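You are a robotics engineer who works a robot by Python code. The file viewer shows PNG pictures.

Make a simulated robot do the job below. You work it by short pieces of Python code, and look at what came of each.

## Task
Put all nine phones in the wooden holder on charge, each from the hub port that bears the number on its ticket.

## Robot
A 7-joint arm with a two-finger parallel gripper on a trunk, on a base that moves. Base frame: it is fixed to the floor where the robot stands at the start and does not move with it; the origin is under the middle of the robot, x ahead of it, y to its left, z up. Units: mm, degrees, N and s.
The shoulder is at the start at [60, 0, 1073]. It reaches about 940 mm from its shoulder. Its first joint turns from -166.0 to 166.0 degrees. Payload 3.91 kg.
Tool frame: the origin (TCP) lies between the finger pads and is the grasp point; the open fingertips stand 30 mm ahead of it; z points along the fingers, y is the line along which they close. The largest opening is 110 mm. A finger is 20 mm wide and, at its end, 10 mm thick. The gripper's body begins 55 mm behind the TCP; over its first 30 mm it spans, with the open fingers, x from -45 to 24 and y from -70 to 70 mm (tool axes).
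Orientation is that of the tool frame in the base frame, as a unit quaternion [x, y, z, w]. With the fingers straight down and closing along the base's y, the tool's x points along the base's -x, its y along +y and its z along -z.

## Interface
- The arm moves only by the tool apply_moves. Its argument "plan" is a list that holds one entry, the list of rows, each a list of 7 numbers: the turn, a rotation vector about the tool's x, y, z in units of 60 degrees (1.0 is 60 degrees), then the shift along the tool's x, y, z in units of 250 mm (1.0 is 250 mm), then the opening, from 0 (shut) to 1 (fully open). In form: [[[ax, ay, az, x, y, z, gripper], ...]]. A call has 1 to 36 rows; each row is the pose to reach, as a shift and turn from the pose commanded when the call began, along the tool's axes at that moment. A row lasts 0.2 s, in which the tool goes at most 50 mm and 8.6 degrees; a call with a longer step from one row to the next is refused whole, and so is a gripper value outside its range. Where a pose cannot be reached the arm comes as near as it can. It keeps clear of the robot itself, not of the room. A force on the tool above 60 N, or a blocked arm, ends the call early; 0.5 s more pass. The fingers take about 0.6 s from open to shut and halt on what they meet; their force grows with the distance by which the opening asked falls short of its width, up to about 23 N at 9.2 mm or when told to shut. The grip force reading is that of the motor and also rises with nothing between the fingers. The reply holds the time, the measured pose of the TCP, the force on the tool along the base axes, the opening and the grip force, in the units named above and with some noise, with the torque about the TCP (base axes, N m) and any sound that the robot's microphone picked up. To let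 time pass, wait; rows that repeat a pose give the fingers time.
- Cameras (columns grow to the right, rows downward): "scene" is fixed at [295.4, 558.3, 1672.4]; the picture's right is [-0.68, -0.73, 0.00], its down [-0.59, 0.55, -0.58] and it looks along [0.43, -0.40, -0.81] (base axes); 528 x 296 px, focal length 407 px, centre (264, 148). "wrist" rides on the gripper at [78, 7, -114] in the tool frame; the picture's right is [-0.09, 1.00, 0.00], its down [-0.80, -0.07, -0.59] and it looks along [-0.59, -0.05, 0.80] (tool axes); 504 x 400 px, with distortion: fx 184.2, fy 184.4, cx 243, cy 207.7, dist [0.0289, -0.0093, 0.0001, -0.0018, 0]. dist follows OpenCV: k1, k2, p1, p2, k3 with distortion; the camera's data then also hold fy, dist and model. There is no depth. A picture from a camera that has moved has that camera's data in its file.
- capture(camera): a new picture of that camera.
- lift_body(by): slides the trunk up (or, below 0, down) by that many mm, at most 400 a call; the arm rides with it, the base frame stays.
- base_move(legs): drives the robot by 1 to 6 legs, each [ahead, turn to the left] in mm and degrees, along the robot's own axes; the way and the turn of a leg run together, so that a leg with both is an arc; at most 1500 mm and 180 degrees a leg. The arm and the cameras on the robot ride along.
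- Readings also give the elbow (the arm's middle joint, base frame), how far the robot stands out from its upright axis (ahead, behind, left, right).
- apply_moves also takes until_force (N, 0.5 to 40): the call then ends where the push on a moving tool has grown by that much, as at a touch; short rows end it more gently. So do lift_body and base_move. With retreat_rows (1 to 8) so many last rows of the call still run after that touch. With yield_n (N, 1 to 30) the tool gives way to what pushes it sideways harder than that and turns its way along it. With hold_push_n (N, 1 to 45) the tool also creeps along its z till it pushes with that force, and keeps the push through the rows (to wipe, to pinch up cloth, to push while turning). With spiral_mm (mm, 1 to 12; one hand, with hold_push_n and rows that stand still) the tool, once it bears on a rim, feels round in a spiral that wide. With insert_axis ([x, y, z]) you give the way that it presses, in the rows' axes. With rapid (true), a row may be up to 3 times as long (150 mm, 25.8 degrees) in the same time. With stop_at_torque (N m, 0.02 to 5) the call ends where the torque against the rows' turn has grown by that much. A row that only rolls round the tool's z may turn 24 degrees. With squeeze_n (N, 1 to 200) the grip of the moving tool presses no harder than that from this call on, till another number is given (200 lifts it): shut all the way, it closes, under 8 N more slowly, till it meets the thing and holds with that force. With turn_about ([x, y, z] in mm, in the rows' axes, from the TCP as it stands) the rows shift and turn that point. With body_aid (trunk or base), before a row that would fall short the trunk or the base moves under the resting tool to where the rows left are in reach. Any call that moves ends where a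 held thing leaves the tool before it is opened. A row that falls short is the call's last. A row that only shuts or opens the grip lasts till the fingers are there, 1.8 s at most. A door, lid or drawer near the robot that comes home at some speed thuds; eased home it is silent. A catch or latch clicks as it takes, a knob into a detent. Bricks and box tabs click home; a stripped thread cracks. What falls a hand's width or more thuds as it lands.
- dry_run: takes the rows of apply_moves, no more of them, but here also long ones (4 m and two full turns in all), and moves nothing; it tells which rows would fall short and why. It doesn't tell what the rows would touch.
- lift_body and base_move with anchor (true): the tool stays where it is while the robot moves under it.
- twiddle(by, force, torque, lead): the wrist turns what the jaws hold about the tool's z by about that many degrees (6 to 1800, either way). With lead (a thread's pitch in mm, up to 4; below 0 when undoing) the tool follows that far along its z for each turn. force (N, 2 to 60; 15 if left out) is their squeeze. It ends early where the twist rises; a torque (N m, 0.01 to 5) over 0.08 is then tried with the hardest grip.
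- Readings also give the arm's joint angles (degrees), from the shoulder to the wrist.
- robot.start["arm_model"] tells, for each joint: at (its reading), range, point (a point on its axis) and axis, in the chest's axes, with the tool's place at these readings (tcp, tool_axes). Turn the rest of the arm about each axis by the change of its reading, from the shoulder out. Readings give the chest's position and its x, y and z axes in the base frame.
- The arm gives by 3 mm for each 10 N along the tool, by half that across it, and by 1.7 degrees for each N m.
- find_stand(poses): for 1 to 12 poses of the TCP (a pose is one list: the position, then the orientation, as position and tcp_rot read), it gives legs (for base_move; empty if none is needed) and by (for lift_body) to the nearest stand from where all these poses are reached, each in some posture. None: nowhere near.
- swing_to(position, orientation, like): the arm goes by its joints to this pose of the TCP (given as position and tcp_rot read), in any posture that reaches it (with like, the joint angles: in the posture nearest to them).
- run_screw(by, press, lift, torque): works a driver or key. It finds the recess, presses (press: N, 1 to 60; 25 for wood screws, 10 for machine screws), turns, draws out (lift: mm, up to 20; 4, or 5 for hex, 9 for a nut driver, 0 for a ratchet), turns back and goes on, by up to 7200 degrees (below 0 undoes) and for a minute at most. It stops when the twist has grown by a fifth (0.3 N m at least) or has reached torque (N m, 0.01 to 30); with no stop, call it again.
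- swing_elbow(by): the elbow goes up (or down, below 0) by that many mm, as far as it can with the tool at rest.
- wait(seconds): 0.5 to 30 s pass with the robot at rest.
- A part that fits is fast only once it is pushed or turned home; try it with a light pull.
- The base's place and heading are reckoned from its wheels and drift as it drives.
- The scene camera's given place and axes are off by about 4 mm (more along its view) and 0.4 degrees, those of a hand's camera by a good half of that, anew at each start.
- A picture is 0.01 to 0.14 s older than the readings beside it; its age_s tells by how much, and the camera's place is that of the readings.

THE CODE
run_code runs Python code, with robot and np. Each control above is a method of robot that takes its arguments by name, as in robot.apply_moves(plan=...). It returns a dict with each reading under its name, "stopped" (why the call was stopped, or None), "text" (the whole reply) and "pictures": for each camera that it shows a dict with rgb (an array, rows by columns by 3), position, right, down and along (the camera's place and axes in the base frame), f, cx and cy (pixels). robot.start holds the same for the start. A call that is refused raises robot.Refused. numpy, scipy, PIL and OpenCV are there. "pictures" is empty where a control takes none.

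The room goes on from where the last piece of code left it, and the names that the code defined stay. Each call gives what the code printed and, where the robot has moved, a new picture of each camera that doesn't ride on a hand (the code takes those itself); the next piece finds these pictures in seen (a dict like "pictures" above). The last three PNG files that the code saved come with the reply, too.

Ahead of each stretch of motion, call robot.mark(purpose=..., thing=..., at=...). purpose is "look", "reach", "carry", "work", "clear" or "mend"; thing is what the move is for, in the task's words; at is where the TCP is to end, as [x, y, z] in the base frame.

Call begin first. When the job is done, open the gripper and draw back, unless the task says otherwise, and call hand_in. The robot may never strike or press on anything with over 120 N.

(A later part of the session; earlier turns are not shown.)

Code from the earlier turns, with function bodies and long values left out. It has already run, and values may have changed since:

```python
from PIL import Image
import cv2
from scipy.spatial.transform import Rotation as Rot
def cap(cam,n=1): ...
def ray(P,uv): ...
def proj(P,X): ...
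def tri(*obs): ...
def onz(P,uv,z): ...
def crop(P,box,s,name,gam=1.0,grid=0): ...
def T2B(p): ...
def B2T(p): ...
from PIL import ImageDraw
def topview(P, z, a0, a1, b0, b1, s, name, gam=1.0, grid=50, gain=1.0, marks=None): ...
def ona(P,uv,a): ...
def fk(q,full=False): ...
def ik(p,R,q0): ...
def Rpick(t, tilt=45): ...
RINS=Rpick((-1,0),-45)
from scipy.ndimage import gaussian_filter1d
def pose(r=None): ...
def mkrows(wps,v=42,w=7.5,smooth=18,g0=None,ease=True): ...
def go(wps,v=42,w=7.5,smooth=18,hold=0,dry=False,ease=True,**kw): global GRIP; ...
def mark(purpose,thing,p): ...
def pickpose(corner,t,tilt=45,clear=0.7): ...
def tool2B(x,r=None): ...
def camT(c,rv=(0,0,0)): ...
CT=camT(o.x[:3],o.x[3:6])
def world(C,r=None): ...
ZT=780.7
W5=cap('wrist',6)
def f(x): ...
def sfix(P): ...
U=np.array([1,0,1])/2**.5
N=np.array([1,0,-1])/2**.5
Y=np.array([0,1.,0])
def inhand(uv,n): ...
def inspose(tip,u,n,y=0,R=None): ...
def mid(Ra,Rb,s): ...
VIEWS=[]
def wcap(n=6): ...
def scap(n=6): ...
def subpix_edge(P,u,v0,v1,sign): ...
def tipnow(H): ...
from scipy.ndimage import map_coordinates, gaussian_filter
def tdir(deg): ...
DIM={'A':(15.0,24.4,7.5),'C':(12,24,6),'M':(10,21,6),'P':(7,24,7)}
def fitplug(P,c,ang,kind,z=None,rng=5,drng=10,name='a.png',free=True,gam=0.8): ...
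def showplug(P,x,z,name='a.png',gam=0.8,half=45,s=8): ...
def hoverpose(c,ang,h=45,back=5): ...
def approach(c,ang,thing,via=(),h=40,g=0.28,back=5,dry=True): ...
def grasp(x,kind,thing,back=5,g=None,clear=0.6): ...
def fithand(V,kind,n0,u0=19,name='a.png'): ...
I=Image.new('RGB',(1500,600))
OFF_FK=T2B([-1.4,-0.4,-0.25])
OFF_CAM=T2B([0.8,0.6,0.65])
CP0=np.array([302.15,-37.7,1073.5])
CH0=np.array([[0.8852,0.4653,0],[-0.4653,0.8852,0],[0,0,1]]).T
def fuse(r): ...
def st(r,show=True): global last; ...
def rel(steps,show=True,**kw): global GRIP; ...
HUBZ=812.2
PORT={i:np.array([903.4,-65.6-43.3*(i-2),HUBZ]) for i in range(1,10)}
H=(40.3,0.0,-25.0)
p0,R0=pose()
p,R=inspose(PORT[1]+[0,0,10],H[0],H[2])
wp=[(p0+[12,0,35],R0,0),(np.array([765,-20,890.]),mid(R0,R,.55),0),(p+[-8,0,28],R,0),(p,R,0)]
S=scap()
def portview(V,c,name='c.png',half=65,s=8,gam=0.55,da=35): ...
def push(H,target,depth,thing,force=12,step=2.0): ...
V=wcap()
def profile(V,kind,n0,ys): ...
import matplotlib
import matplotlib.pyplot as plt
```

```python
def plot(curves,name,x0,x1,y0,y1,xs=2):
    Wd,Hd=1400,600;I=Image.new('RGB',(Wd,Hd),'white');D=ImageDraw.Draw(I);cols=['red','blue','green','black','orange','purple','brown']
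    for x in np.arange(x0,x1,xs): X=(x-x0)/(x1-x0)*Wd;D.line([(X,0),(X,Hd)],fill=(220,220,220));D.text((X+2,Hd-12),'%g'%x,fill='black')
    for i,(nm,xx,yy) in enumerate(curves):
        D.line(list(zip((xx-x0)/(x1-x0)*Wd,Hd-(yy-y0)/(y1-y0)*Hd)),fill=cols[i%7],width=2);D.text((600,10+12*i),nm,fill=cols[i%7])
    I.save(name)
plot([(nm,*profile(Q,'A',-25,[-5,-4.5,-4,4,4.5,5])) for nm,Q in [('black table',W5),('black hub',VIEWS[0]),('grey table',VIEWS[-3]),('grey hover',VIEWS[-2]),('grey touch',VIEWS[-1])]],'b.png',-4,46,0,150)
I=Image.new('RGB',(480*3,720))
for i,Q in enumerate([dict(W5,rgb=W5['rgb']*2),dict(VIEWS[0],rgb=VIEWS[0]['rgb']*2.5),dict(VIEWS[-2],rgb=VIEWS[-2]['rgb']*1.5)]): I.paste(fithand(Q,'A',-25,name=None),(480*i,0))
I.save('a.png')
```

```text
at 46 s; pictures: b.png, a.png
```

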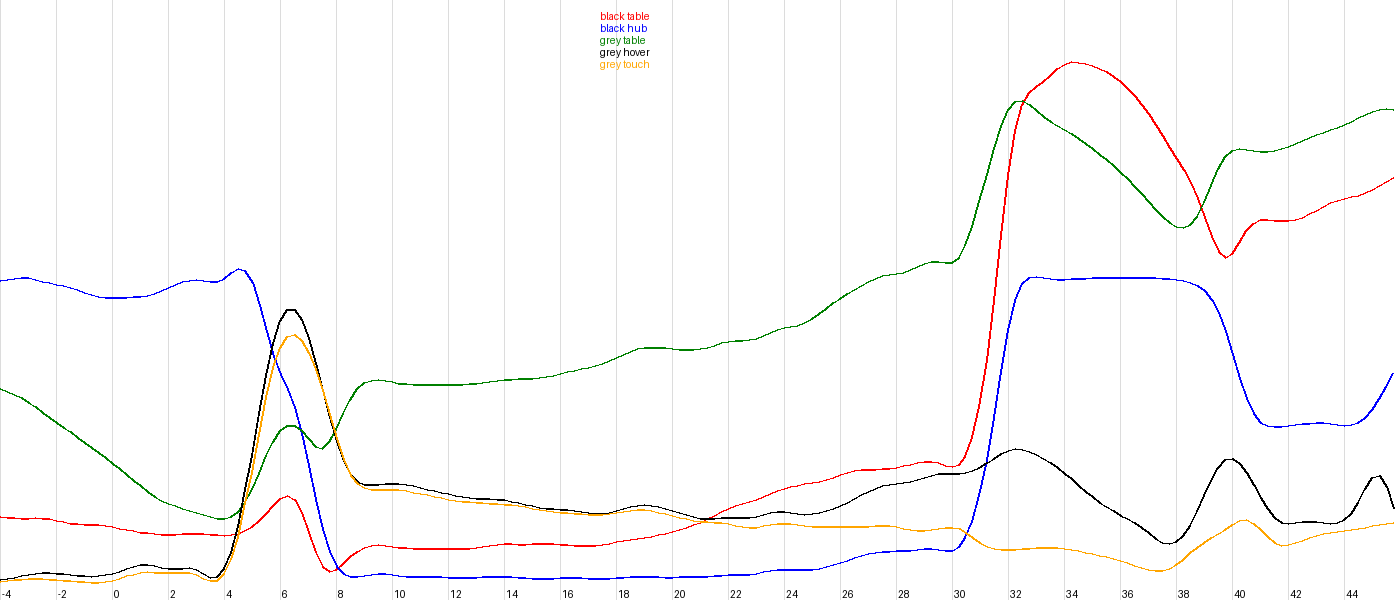

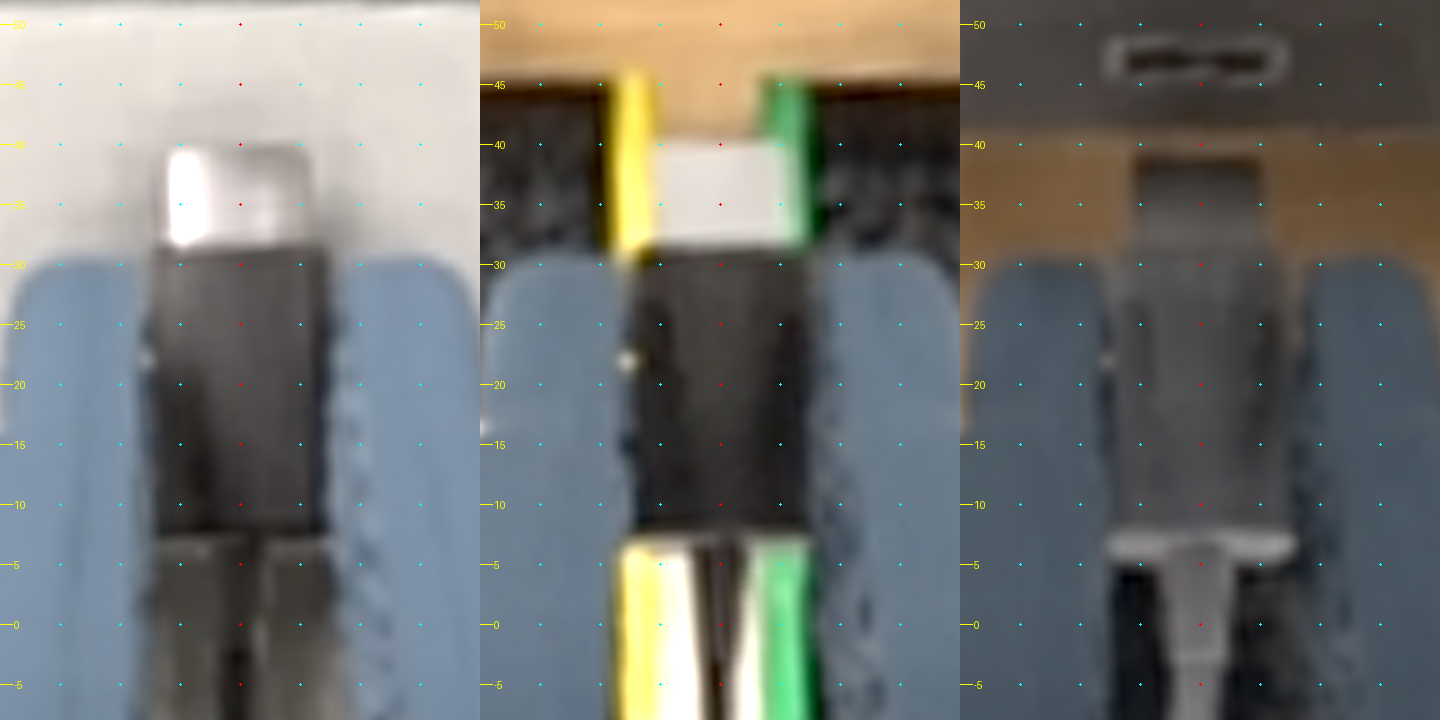

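```python
PORT={i:np.array([903.2,-65.8-43.3*(i-2),HUBZ]) for i in range(1,10)}
def Rins(pitch=0): return Rot.from_rotvec([0,np.radians(pitch),0]).as_matrix()@RINS
H=(40.3,0.0,-27.7); PITCH=7
p,R=inspose([903.3,-22.8,HUBZ+3],H[0],H[2],R=Rins(PITCH))
mark('mend','USB plug into hub port 1',p)
p0,R0=pose()
go([(p0+[0,0,3],R0,0),(p,R,0)],v=10,w=4,smooth=6)
print(tipnow(H))
V=wcap(); portview(V,PORT[1],'a.png')
```

```text
t 46.8 P [880.7 -23.7 857.3] F [ 0.3 -0.5  0.8] mF None w 14.9 q [-35  46 -20 111   7 -10  18]
[903.  -23.7 813.8]
at 47 s; pictures: scene, a.png
```

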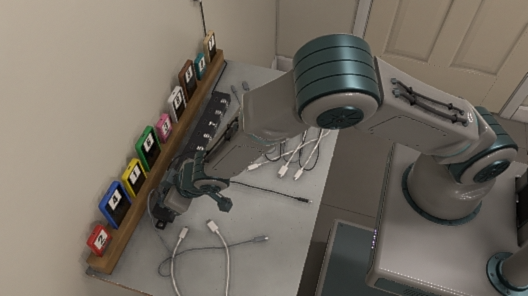

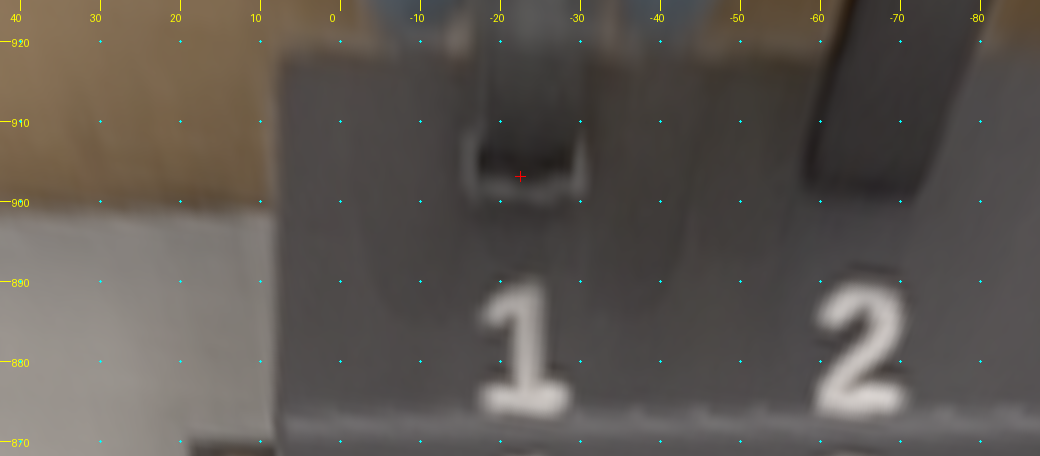

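```python
push(H,[903.4,-23.1,HUBZ],8.8,'USB plug into hub port 1')
V=wcap(); crop(V,(175,115,320,215),8,'a.png',0.6,5)
```

```text
t 48.9 P [880.6 -22.6 848.1] F [-0.6  1.8 -5.9] mF None w 14.9 q [-35  47 -19 110   7 -10  18]
    ['heard: snap', "stopped in row 7: the force on the tool changed by as much as was asked; the commanded pose now lies on the row's line, as far along as the tool got"]
tip [902.7 -22.4 804.5] depth 7.7 torque [ 76.7 140.4   0. ]
at 49 s; pictures: scene, a.png
```

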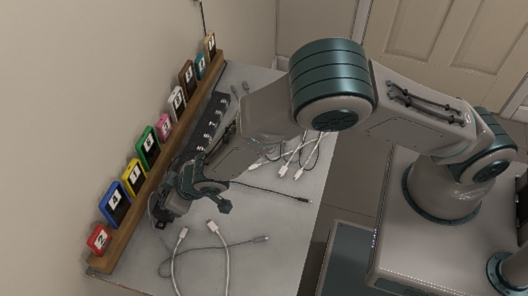

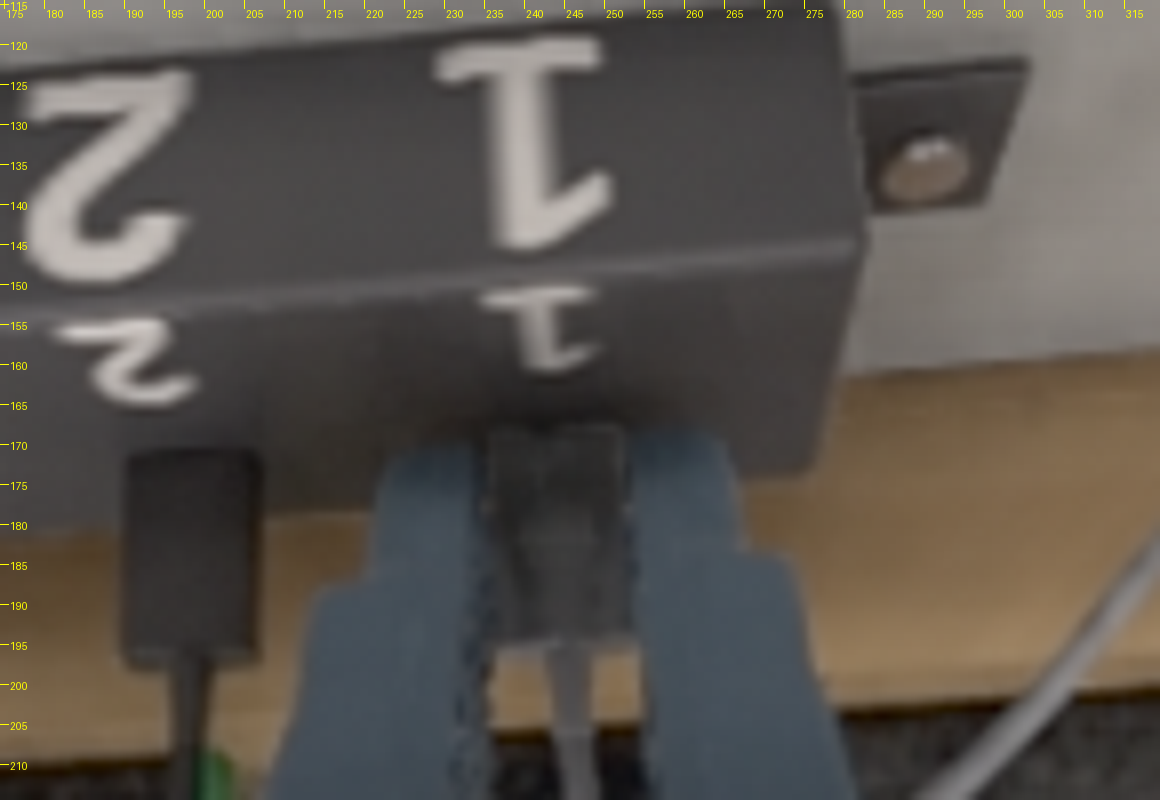

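```python
rel([((0,-0.3,-2),0),((0,-0.3,-4),0),((0,-0.3,-4),0),((0,-0.3,-4),0)])
print(tipnow(H))
V=wcap(); crop(V,(175,115,320,215),8,'a.png',0.6,5)
```

```text
t 49.7 P [880.6 -22.8 847.8] F [-2.   2.4  0.2] mF [-3.   1.3  0.4] w 14.9 q [-35  47 -19 110   7 -11  18]
[903.  -22.8 804.3]
at 50 s; pictures: scene, a.png
```

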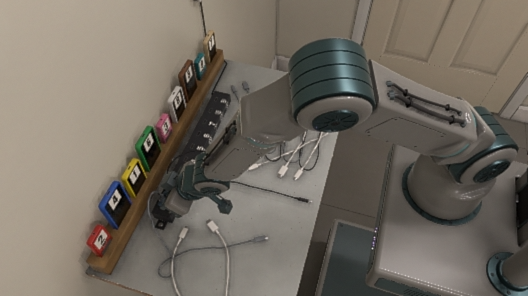

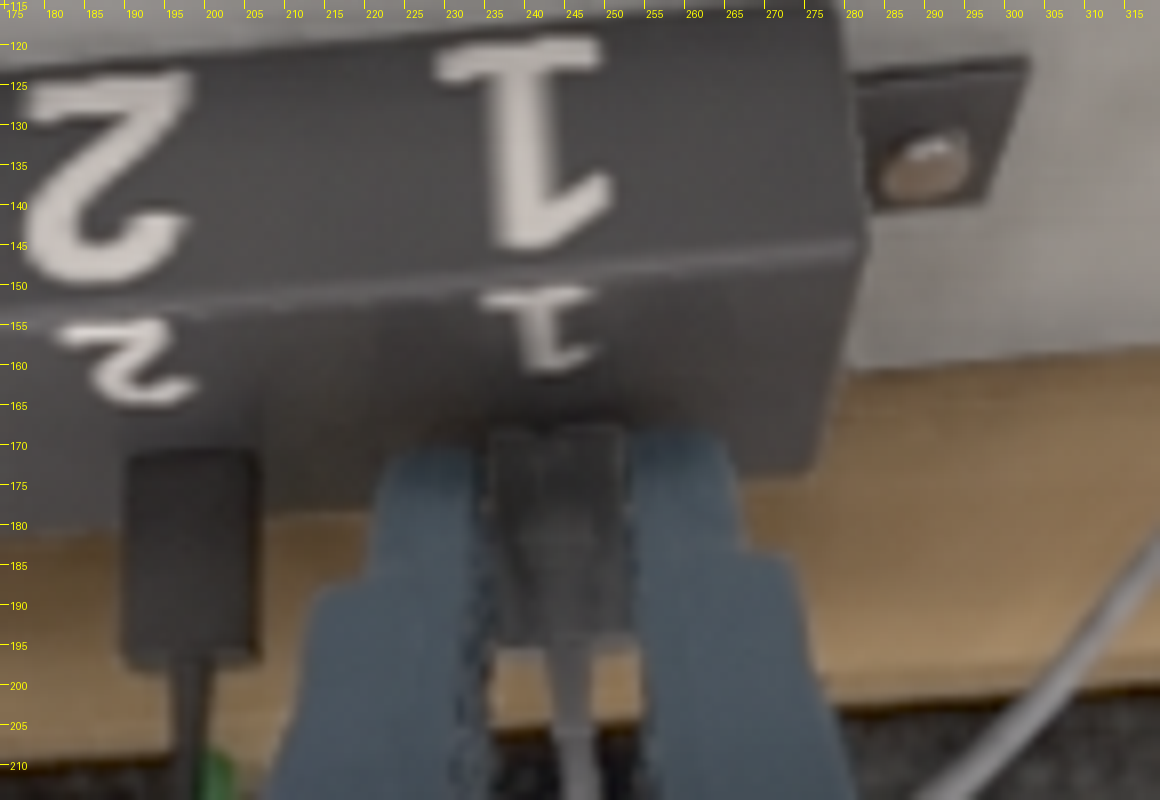

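```python
rel([((0.3,0,-2),0),((0.5,0,-4),0),((0.5,0,-4),0),((0.5,0,-4),0)])
print(tipnow(H))
V=wcap(); crop(V,(175,115,320,215),8,'a.png',0.6,5)
```

```text
t 50.6 P [881.2 -23.2 846.4] F [-5.7  0.2  9.7] mF [-6.2  0.5  9.3] w 14.9 q [-35  48 -19 110   7 -11  18]
[903.8 -23.2 803.1]
at 51 s; pictures: scene, a.png
```

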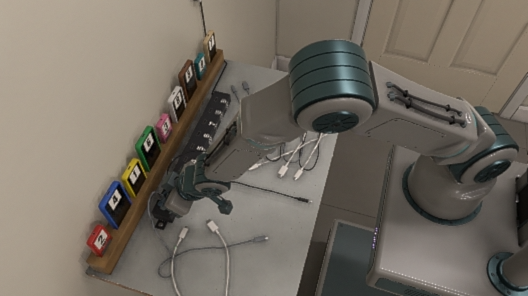

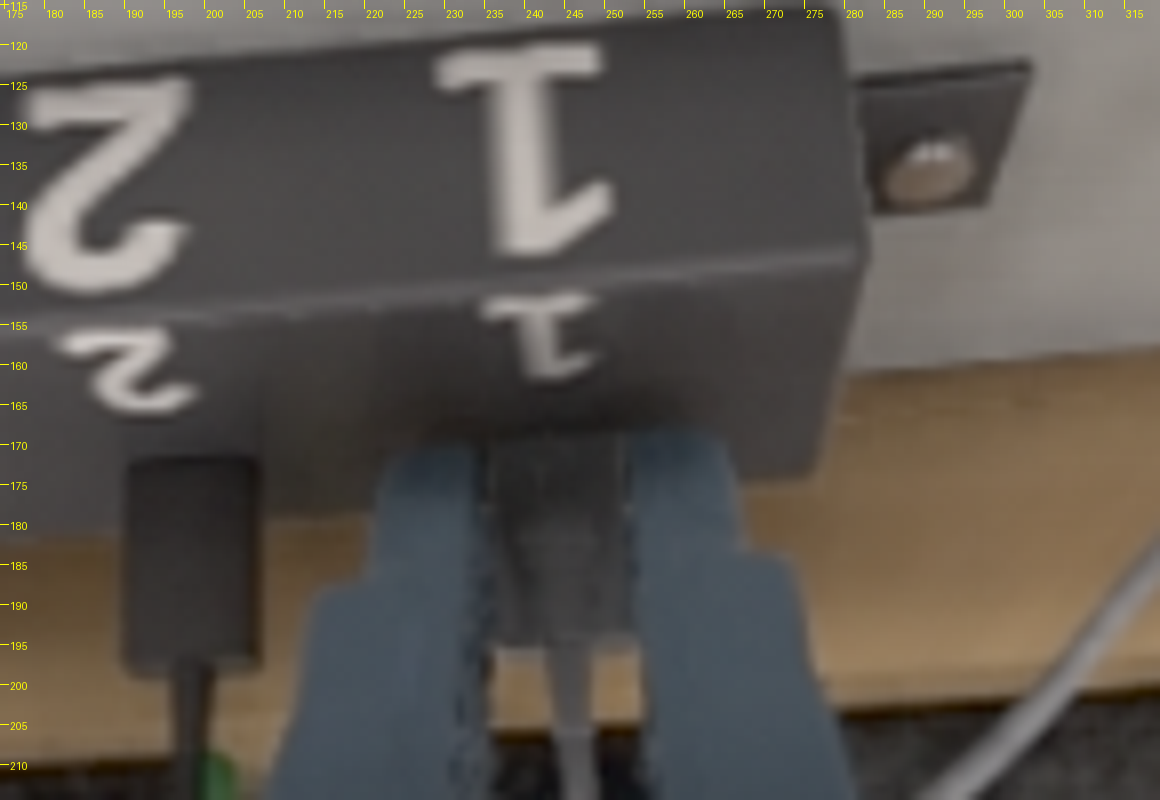

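```python
x=fitplug(S,(587,-121),180,'P',rng=7.5,name='b.png')
p0,R0=pose()
mark('clear','grey cable in port 1',p0+[-60,0,45])
rel([((-1,0,3),0),((-1,0,3),0.24)],show=False)
p0,R0=pose()
V=approach(x[:2],x[2],'pin plug of the black cable',via=[(p0+[-30,0,14],R0,0.26),(p0+[-80,-10,65],R0,0.26)],g=0.22,back=3)
x=fitplug(V,x[:2],x[2],'P',z=ZT+3.5)
S=scap(); crop(S,(60,100,360,296),5,'c.png',0.9,20)
```

```text
fit a,b,ang,w,l [ 589.7 -143.1  179.5    8.6   24.3] score 4.59
16 every row is in reach
t 56.1 P [ 605.8 -142.4  848.2] F [-0.3 -0.3  0.5] mF None w 23.9 q [-10  46  -5 116   7  64  -2]
fit a,b,ang,w,l [ 586.4 -140.5  181.     7.5   23.9] score 5.73
at 56 s; pictures: scene, b.png, a.png, c.png
```

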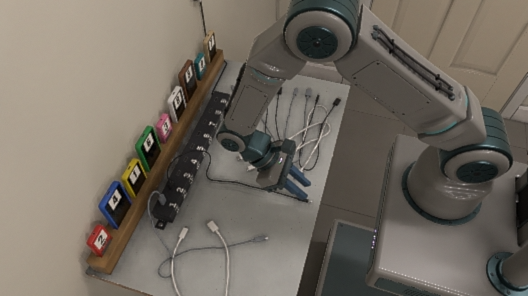

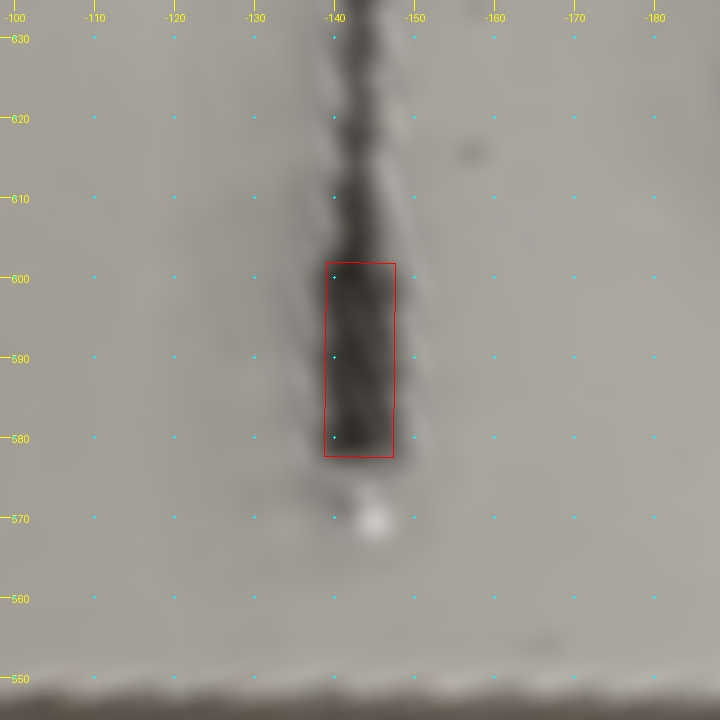

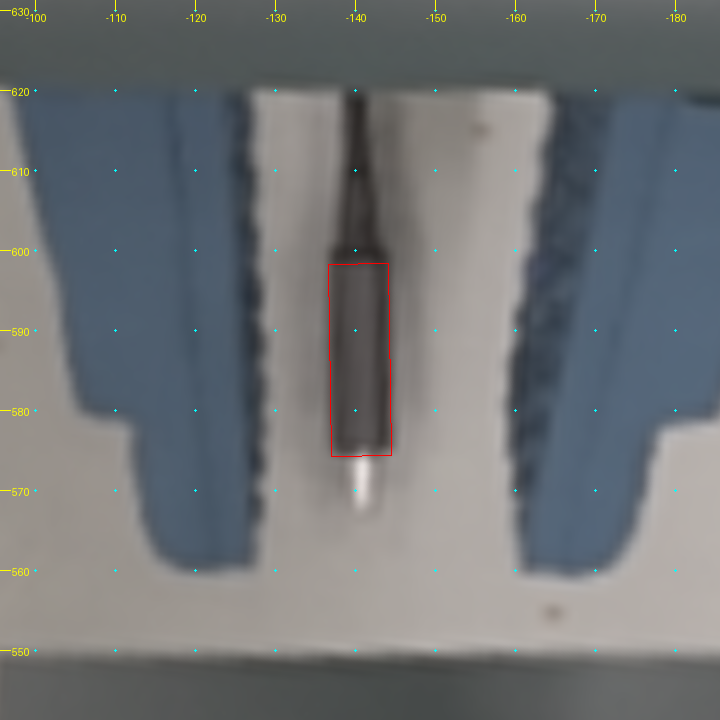

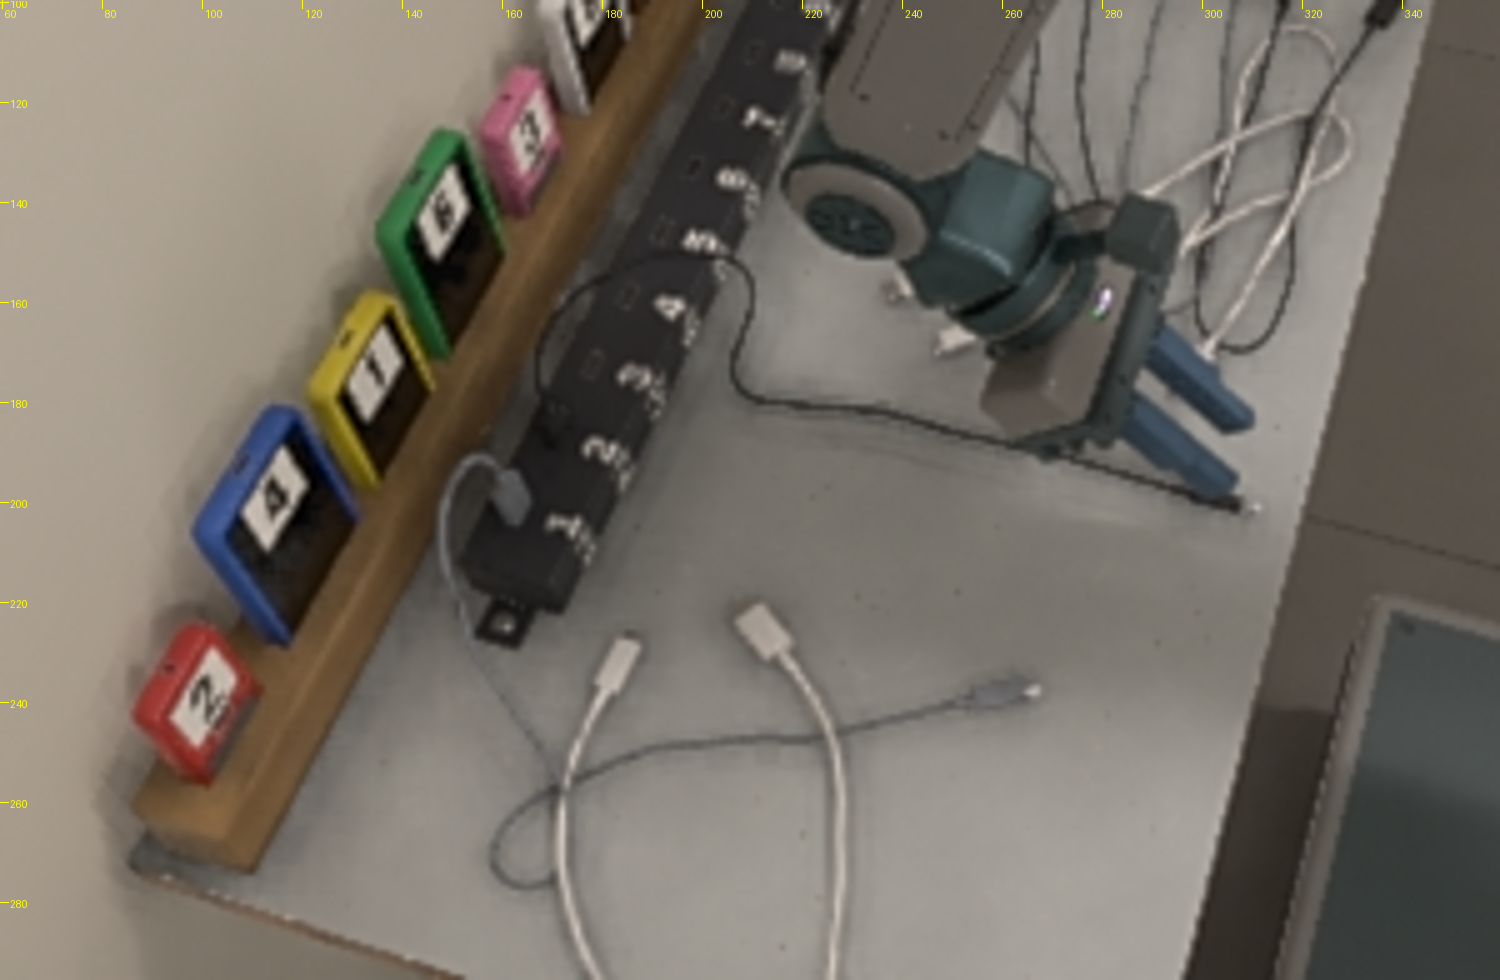

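```python
DIM['P']=(7.5,24.4,7.5)
def grasp(x,kind,thing,back=5,g=None,clear=0.4,dz0=0):
    w,l,h=DIM[kind]; g=(w+11)/110 if g is None else g
    p,R=hoverpose(x[:2],x[2],dz0,back); mark('reach',thing,p)
    go([(p+[0,0,16],R,g),(p+[0,0,5],R,g)],v=22,smooth=8)
    d=p+[0,0,clear]-pose()[0]; g2=max(g-5/110,(w+4)/110)
    r=rel([(d*[.9,.9,.7],g2),(d,g2),(d,g2)])
    fz=r['contact_force'][2]; dz=pose()[0][2]-p[2]
    up=fz/5+0.2 if fz>1.5 else (0.6*(clear-dz) if dz>clear+0.7 else 0)
    print('height over contact %.1f, fz %.1f, up %.1f'%(dz,fz,up))
    rel([((0,0,up),g2),((0,0,up),0),((0,0,up),0)] if abs(up)>0 else [((0,0,0),0)]*2)
    return wcap()
V=grasp(x,'P','pin plug of the black cable',back=4.5,clear=0.3)
n0=ZT+3.75-pose()[0][2]; print('n',n0); fithand(V,'P',n0-3.4)
```

```text
t 57.0 P [ 604.9 -140.3  813.8] F [0.3 0.2 1. ] mF None w 17.9 q [-10  50  -4 114   7  61  -2]
t 57.6 P [ 605.3 -140.6  810.4] F [ 0.3  0.5 -0.5] mF None w 14.0 q [-10  51  -4 114   7  60  -2]
height over contact 1.4, fz -0.5, up -0.7
t 58.5 P [ 605.4 -140.7  809. ] F [-0.3 -0.1 -0.2] mF [-0.1  0.3  1.1] w 7.0 q [-10  51  -4 114   7  60  -2]
n -24.57439661555736
at 59 s; pictures: scene, a.png
```

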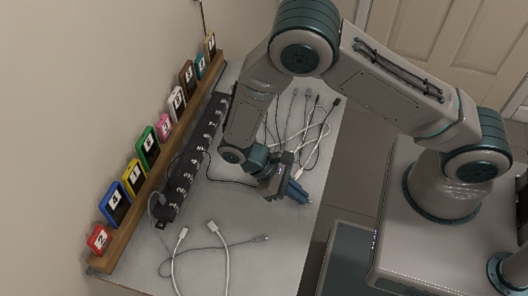

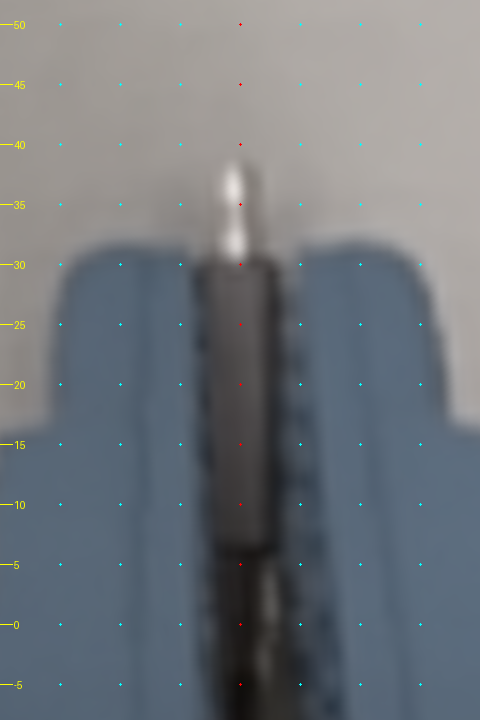

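```python
H=(38.7,0.3,-24.6)
p0,R0=pose()
p,R=inspose([966,124,960],H[0],H[2])
wp=[(p0+[12,0,50],R0,0),(np.array([770,10,965.]),mid(R0,R,.55),0),(p+[-12,-8,12],R,0),(p,R,0)]
go(wp,dry=True)
mark('carry','pin plug to the red phone, ticket 2',p)
go(wp,v=40)
V=wcap(); crop(V,(0,0,504,260),3,'a.png',0.8,20)
S=scap(); crop(S,(40,100,340,296),5,'b.png',0.9,20)
crop(V,(90,70,290,170),7.5,'c.png',0.8,10); print(tipnow(H))
```

```text
16 every row is in reach
t 62.3 P [943.4 123.5 998.7] F [-0.9  0.  -0.3] mF None w 7.0 q [-53  46 -31  87 -13  14  48]
[968.  123.8 960. ]
at 62 s; pictures: scene, a.png, b.png, c.png
```

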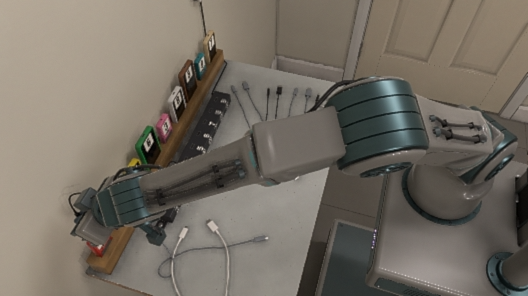

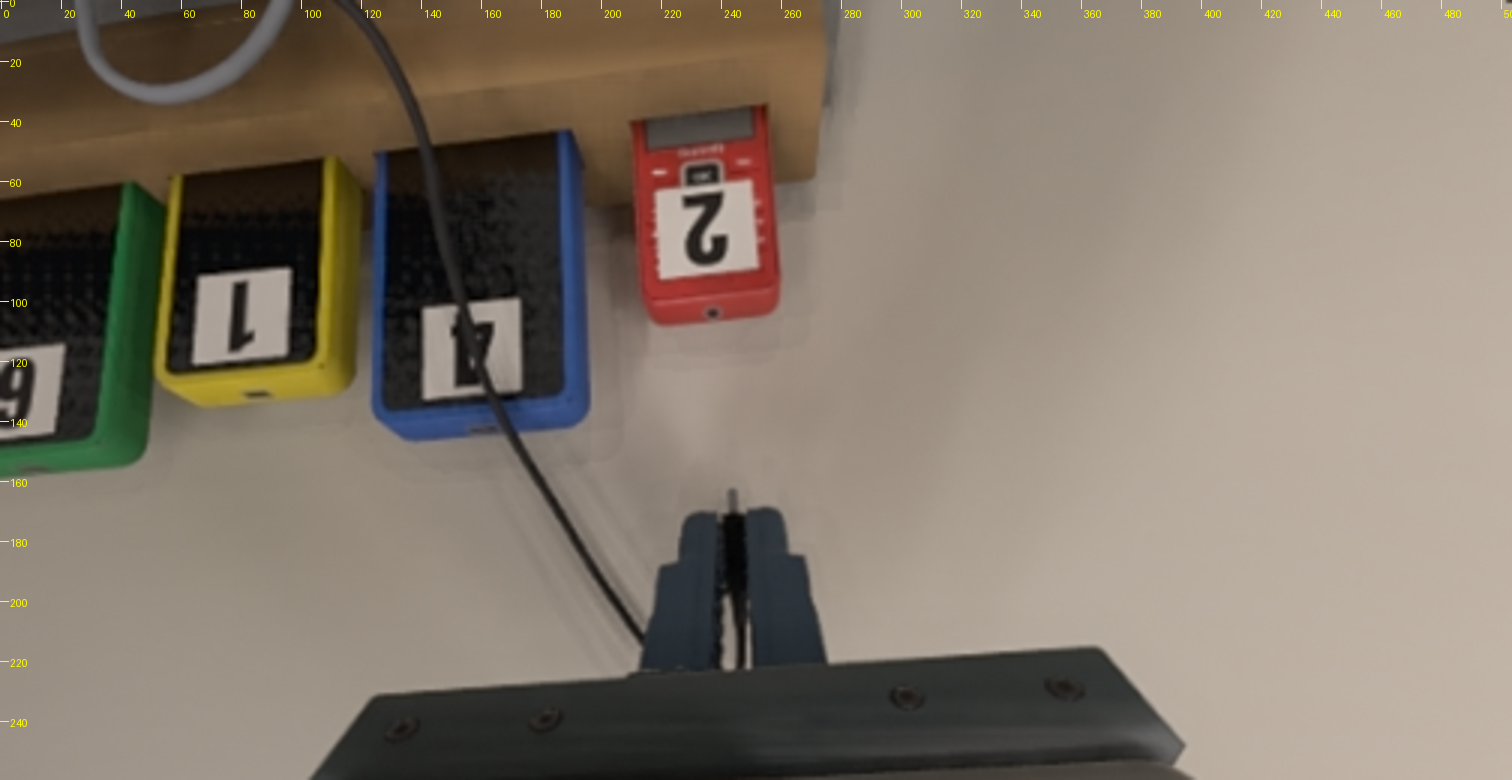

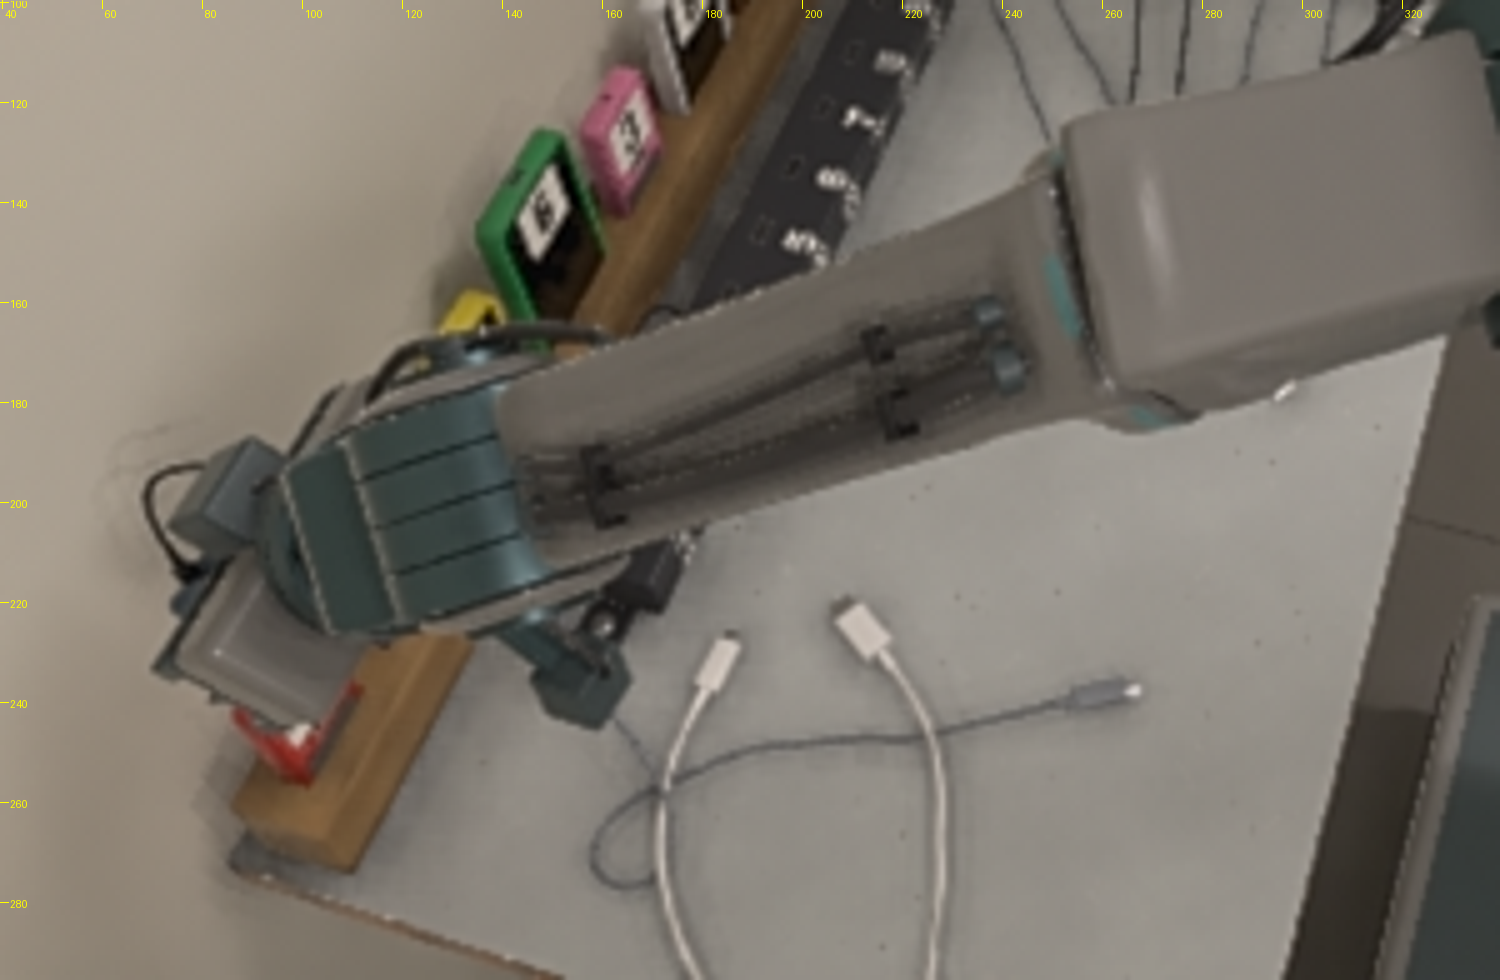

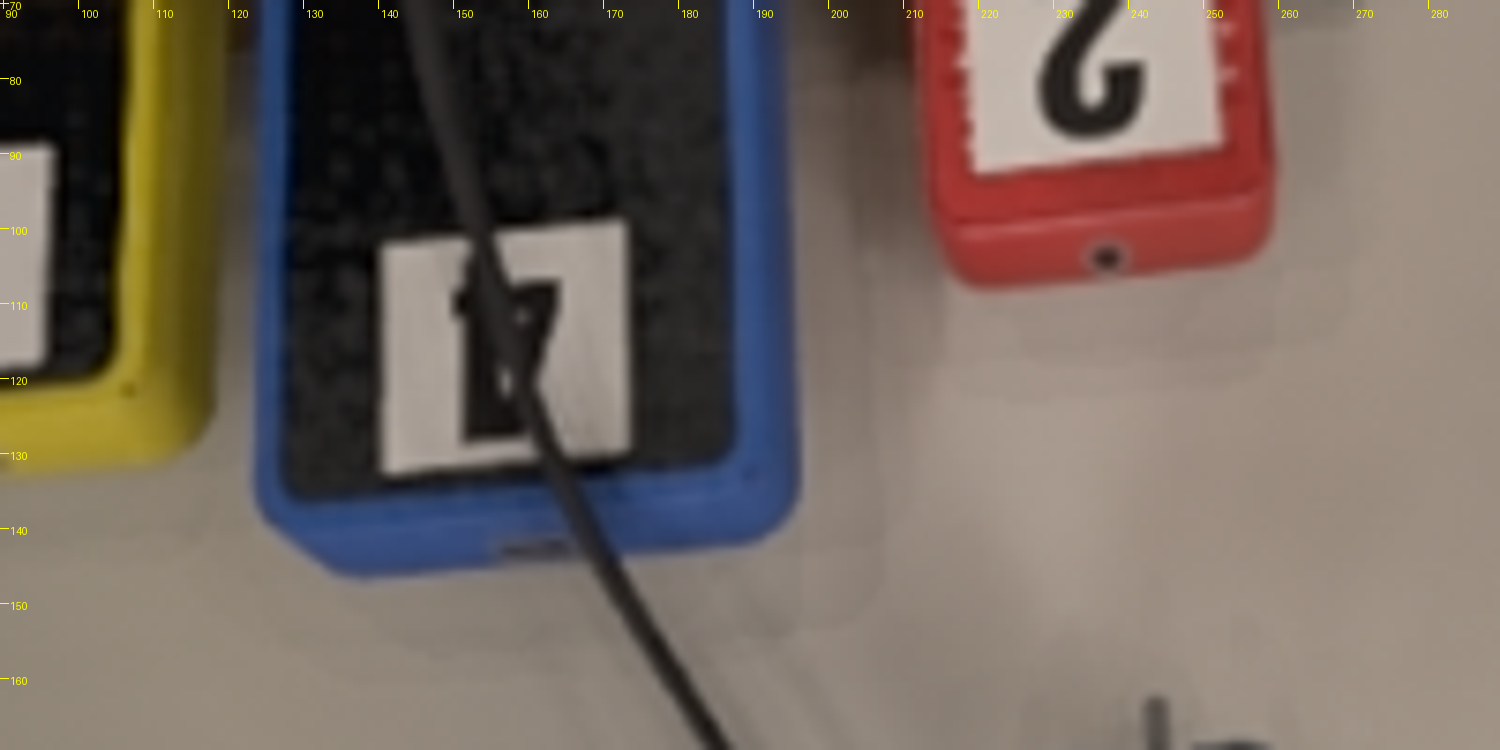

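```python
def frontview(P,a,b0,b1,z0,z1,s,name=None,gam=0.8,grid=10,marks=None):
    zz=z1-(np.arange(int((z1-z0)*s))+.5)/s; bb=b1-(np.arange(int((b1-b0)*s))+.5)/s
    Z,B=np.meshgrid(zz,bb,indexing='ij'); X=T2B(np.stack([np.full_like(Z,a),B,Z],-1)); uv=proj(P,X).astype(np.float32)
    im=cv2.remap(P['rgb'].astype(np.float32),uv[...,0],uv[...,1],cv2.INTER_CUBIC)
    I=Image.fromarray((np.clip(im/255,0,1)**gam*255).astype(np.uint8));D=ImageDraw.Draw(I)
    if grid:
        for z in range(int(np.ceil(z0/grid))*grid,int(z1),grid):
            y=(z1-z)*s;D.text((2,y-5),str(z),fill=(255,255,0))
            for b in range(int(np.ceil(b0/grid))*grid,int(b1),grid): x=(b1-b)*s;D.ellipse([x-1,y-1,x+1,y+1],fill=(0,255,255))
        for b in range(int(np.ceil(b0/grid))*grid,int(b1),grid): D.text(((b1-b)*s-8,2),str(b),fill=(255,255,0))
    for m in (marks or []):
        x=(b1-m[1])*s;y=(z1-m[2])*s; D.line([(x-5,y),(x+5,y)],fill=(255,0,0)); D.line([(x,y-5),(x,y+5)],fill=(255,0,0))
    if name:I.save(name)
    return I
# re-fuse the early views
for Q in VIEWS[:8]:
    r=Q['r']; pf,Rf=fk(np.array(r['joint angles'])); pf=CP0+CH0@pf+OFF_FK; Rm=Rot.concatenate([Rot.from_quat(r['tcp_rot']),Rot.from_matrix(CH0@Rf)]).mean()
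    pc=Q['raw']['position']-Rm.apply([78,7,-114])+OFF_CAM
    Q.update(world(CT,{'position':0.4*pf+0.3*np.array(r['position'])+0.3*pc,'tcp_rot':Rm.as_quat()}))
def ticket_corners(P,a,b,z):
    s=6;I=np.array(frontview(P,a,b-26,b+26,z-24,z+24,s,gam=1,grid=0)).astype(np.float32); g=I.min(2)
    hi=np.percentile(g[12*s:36*s,12*s:40*s],80); out={}
    def edge(prof):
        d=gaussian_filter1d(prof,2,order=1); i=np.argmax(np.abs(d)[3:-3])+3; w=np.abs(d[max(i-6,0):i+7]); w=np.clip(w-w.max()*.3,0,None); return (np.arange(max(i-6,0),max(i-6,0)+len(w))@w/w.sum()+.5)/s
    L=edge(np.median(g[14*s:34*s,:14*s],0));Rr=38+edge(np.median(g[14*s:34*s,38*s:],0))
    cols=np.r_[12*s:16*s,36*s:40*s]
    T=edge(np.median(g[:14*s][:,cols],1));Bt=34+edge(np.median(g[34*s:][:,cols],1))
    return [proj(P,T2B([a,b+26-x,z+24-y])) for x,y in [(L,T),(Rr,T),(Rr,Bt),(L,Bt)]]
I=Image.new('RGB',(1500,1200))
use=[0,1,5,9,len(VIEWS)-1]
for j,i in enumerate(use): I.paste(frontview(VIEWS[i],958,-550,160,830,945,2.1,grid=20),(0,240*j))
I.save('a.png')
```

```text
at 62 s; pictures: a.png
```

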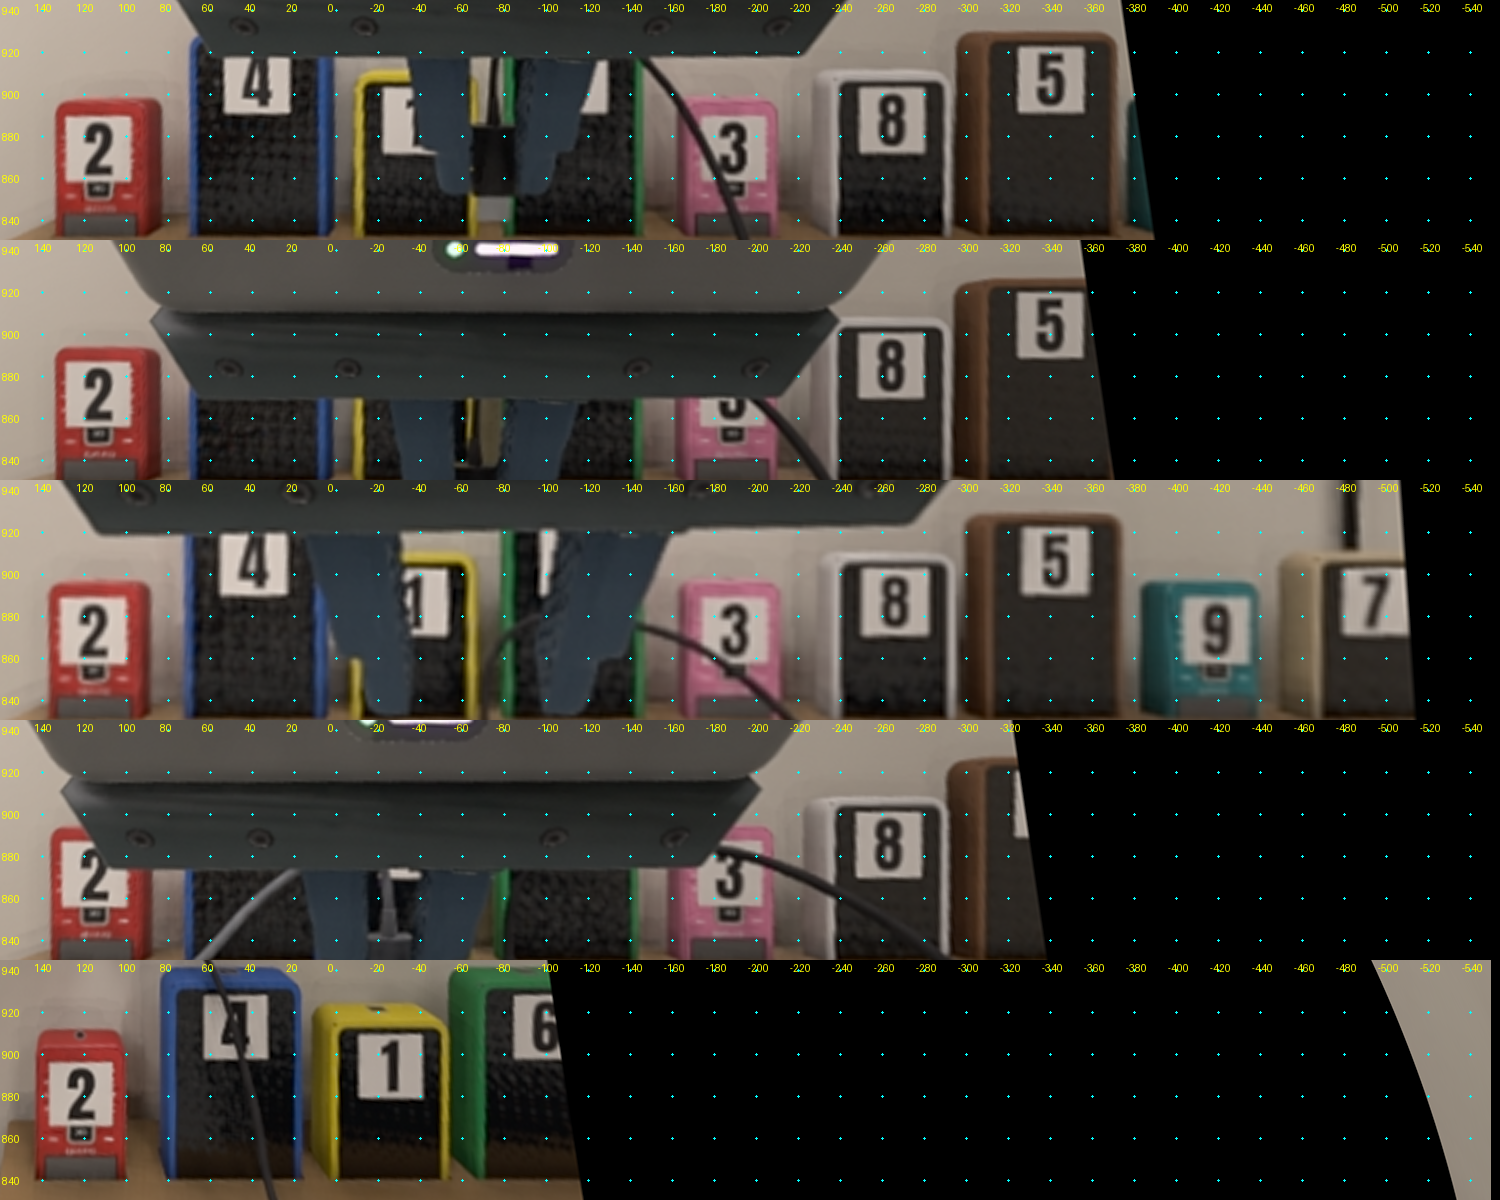

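```python
VR=VIEWS[-1]
np.set_printoptions(precision=1,suppress=True)
TK={'red2':(120.5,873,[VIEWS[0],VIEWS[1],VIEWS[5],VR]),'yellow1':(-36,886,[VR]),'white8':(-271,886,[VIEWS[0],VIEWS[1],VIEWS[5],VIEWS[9]]),'brown5':(-350,905,[VIEWS[0],VIEWS[5]]),'pink3':(-193,873,[VIEWS[0],VIEWS[5]])}
for k,(b,z,vs) in TK.items():
    cs=[ticket_corners(P,966,b,z) for P in vs]
    if len(vs)>1:
        for j in range(4):
            X,e=tri(*[(P,c[j]) for P,c in zip(vs,cs)]); print(k,j,B2T(X),np.array(e).ravel())
    else: print(k,[B2T(ona(vs[0],c,966)) for c in cs[0]])
print('socket',[B2T(ona(VR,(237.2,103.9),a)) for a in (974,976,978)])
print('front top edge',B2T(ona(VR,(237,97.3),966)),'rear top edge',B2T(ona(VR,(237.4,106.9),980)))
print([B2T(ona(P,uv,966)) for P,uv in [(VIEWS[1],proj(VIEWS[1],T2B([958,113,894.5])))]])
```

```text
red2 0 [967.7 137.2 887.6] [-0.3 -0.  -0.   0.5  0.  -0.2  0.2 -0.3]
red2 1 [968.  104.7 887.5] [-0.2 -0.  -0.   0.4  0.1 -0.2  0.1 -0.1]
red2 2 [968.1 104.8 854.9] [-0.3 -0.  -0.1  0.3  0.1 -0.1  0.1 -0.3]
red2 3 [967.9 137.3 855. ] [-0.3 -0.  -0.1  0.3  0.  -0.   0.2 -0.5]
yellow1 [array([966. , -18.3, 903.4]), array([966. , -50.4, 903.4]), array([966. , -50.4, 871.2]), array([966. , -18.3, 871.2])]
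white8 0 [ 959.  -242.5  902.6] [-1.7 -0.4  6.1 -1.4 -0.7 -0.  -3.1  1.5]
white8 1 [ 964.3 -286.9  902.7] [-0.2  0.1 -0.2 -1.3  0.4  0.1 -0.3  1. ]
white8 2 [ 968.3 -290.9  869. ] [-0.3 -0.3 -0.2  0.2 -0.   0.   0.5  0. ]
white8 3 [ 961.9 -245.   869.9] [-1.7 -0.9  5.9  0.1 -1.  -0.  -2.5  0.5]
brown5 0 [ 964.4 -332.6  922.3] [ 0. -0. -0.  0.]
brown5 1 [ 967.5 -369.   922.3] [-0.  0.  0. -0.]
brown5 2 [ 967.  -368.4  889.7] [-0.1  0.1  0.  -0.1]
brown5 3 [ 964.2 -332.4  890.2] [-0.  0.  0. -0.]
pink3 0 [ 970.1 -179.   887.6] [-0.5  0.2  0.4 -0.2]
pink3 1 [ 965.3 -209.6  888.3] [-0.  0.  0. -0.]
pink3 2 [ 965.2 -209.6  856.2] [-0.  0.  0. -0.]
pink3 3 [ 967.1 -177.6  855.6] [-0.6  0.1  0.4 -0.1]
socket [array([974. , 121. , 896.8]), array([976. , 120.9, 895.2]), array([978. , 120.8, 893.7])]
front top edge [966.  121.7 896.2] rear top edge [980.  120.7 895.5]
[array([966. , 119.5, 894.9])]
at 62 s; pictures: none, as the robot has not moved
```

```python
p,R=inspose([976.4,120.9,902],H[0],H[2],H[1])
mark('carry','pin plug to the red phone, ticket 2',p)
go([(p,R,0)],v=25)
V=wcap(); crop(V,(205,125,285,205),12,'a.png',0.8,5); print(tipnow(H))
portview(V,[976.4,120.9,894.9],'b.png',half=30,s=14,gam=0.8,da=15)
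I=Image.new('RGB',(960,720))
for i,Q in enumerate([VIEWS[-3],VIEWS[-2]]): I.paste(fithand(Q,'P',-24.6-3.4,name=None),(480*i,0))
I.save('c.png')
```

```text
t 63.6 P [951.8 120.  940.5] F [-0.7  0.   0.8] mF None w 7.0 q [-52  52 -32  87 -12   8  50]
[976.3 120.5 901.7]
at 64 s; pictures: scene, a.png, b.png, c.png
```

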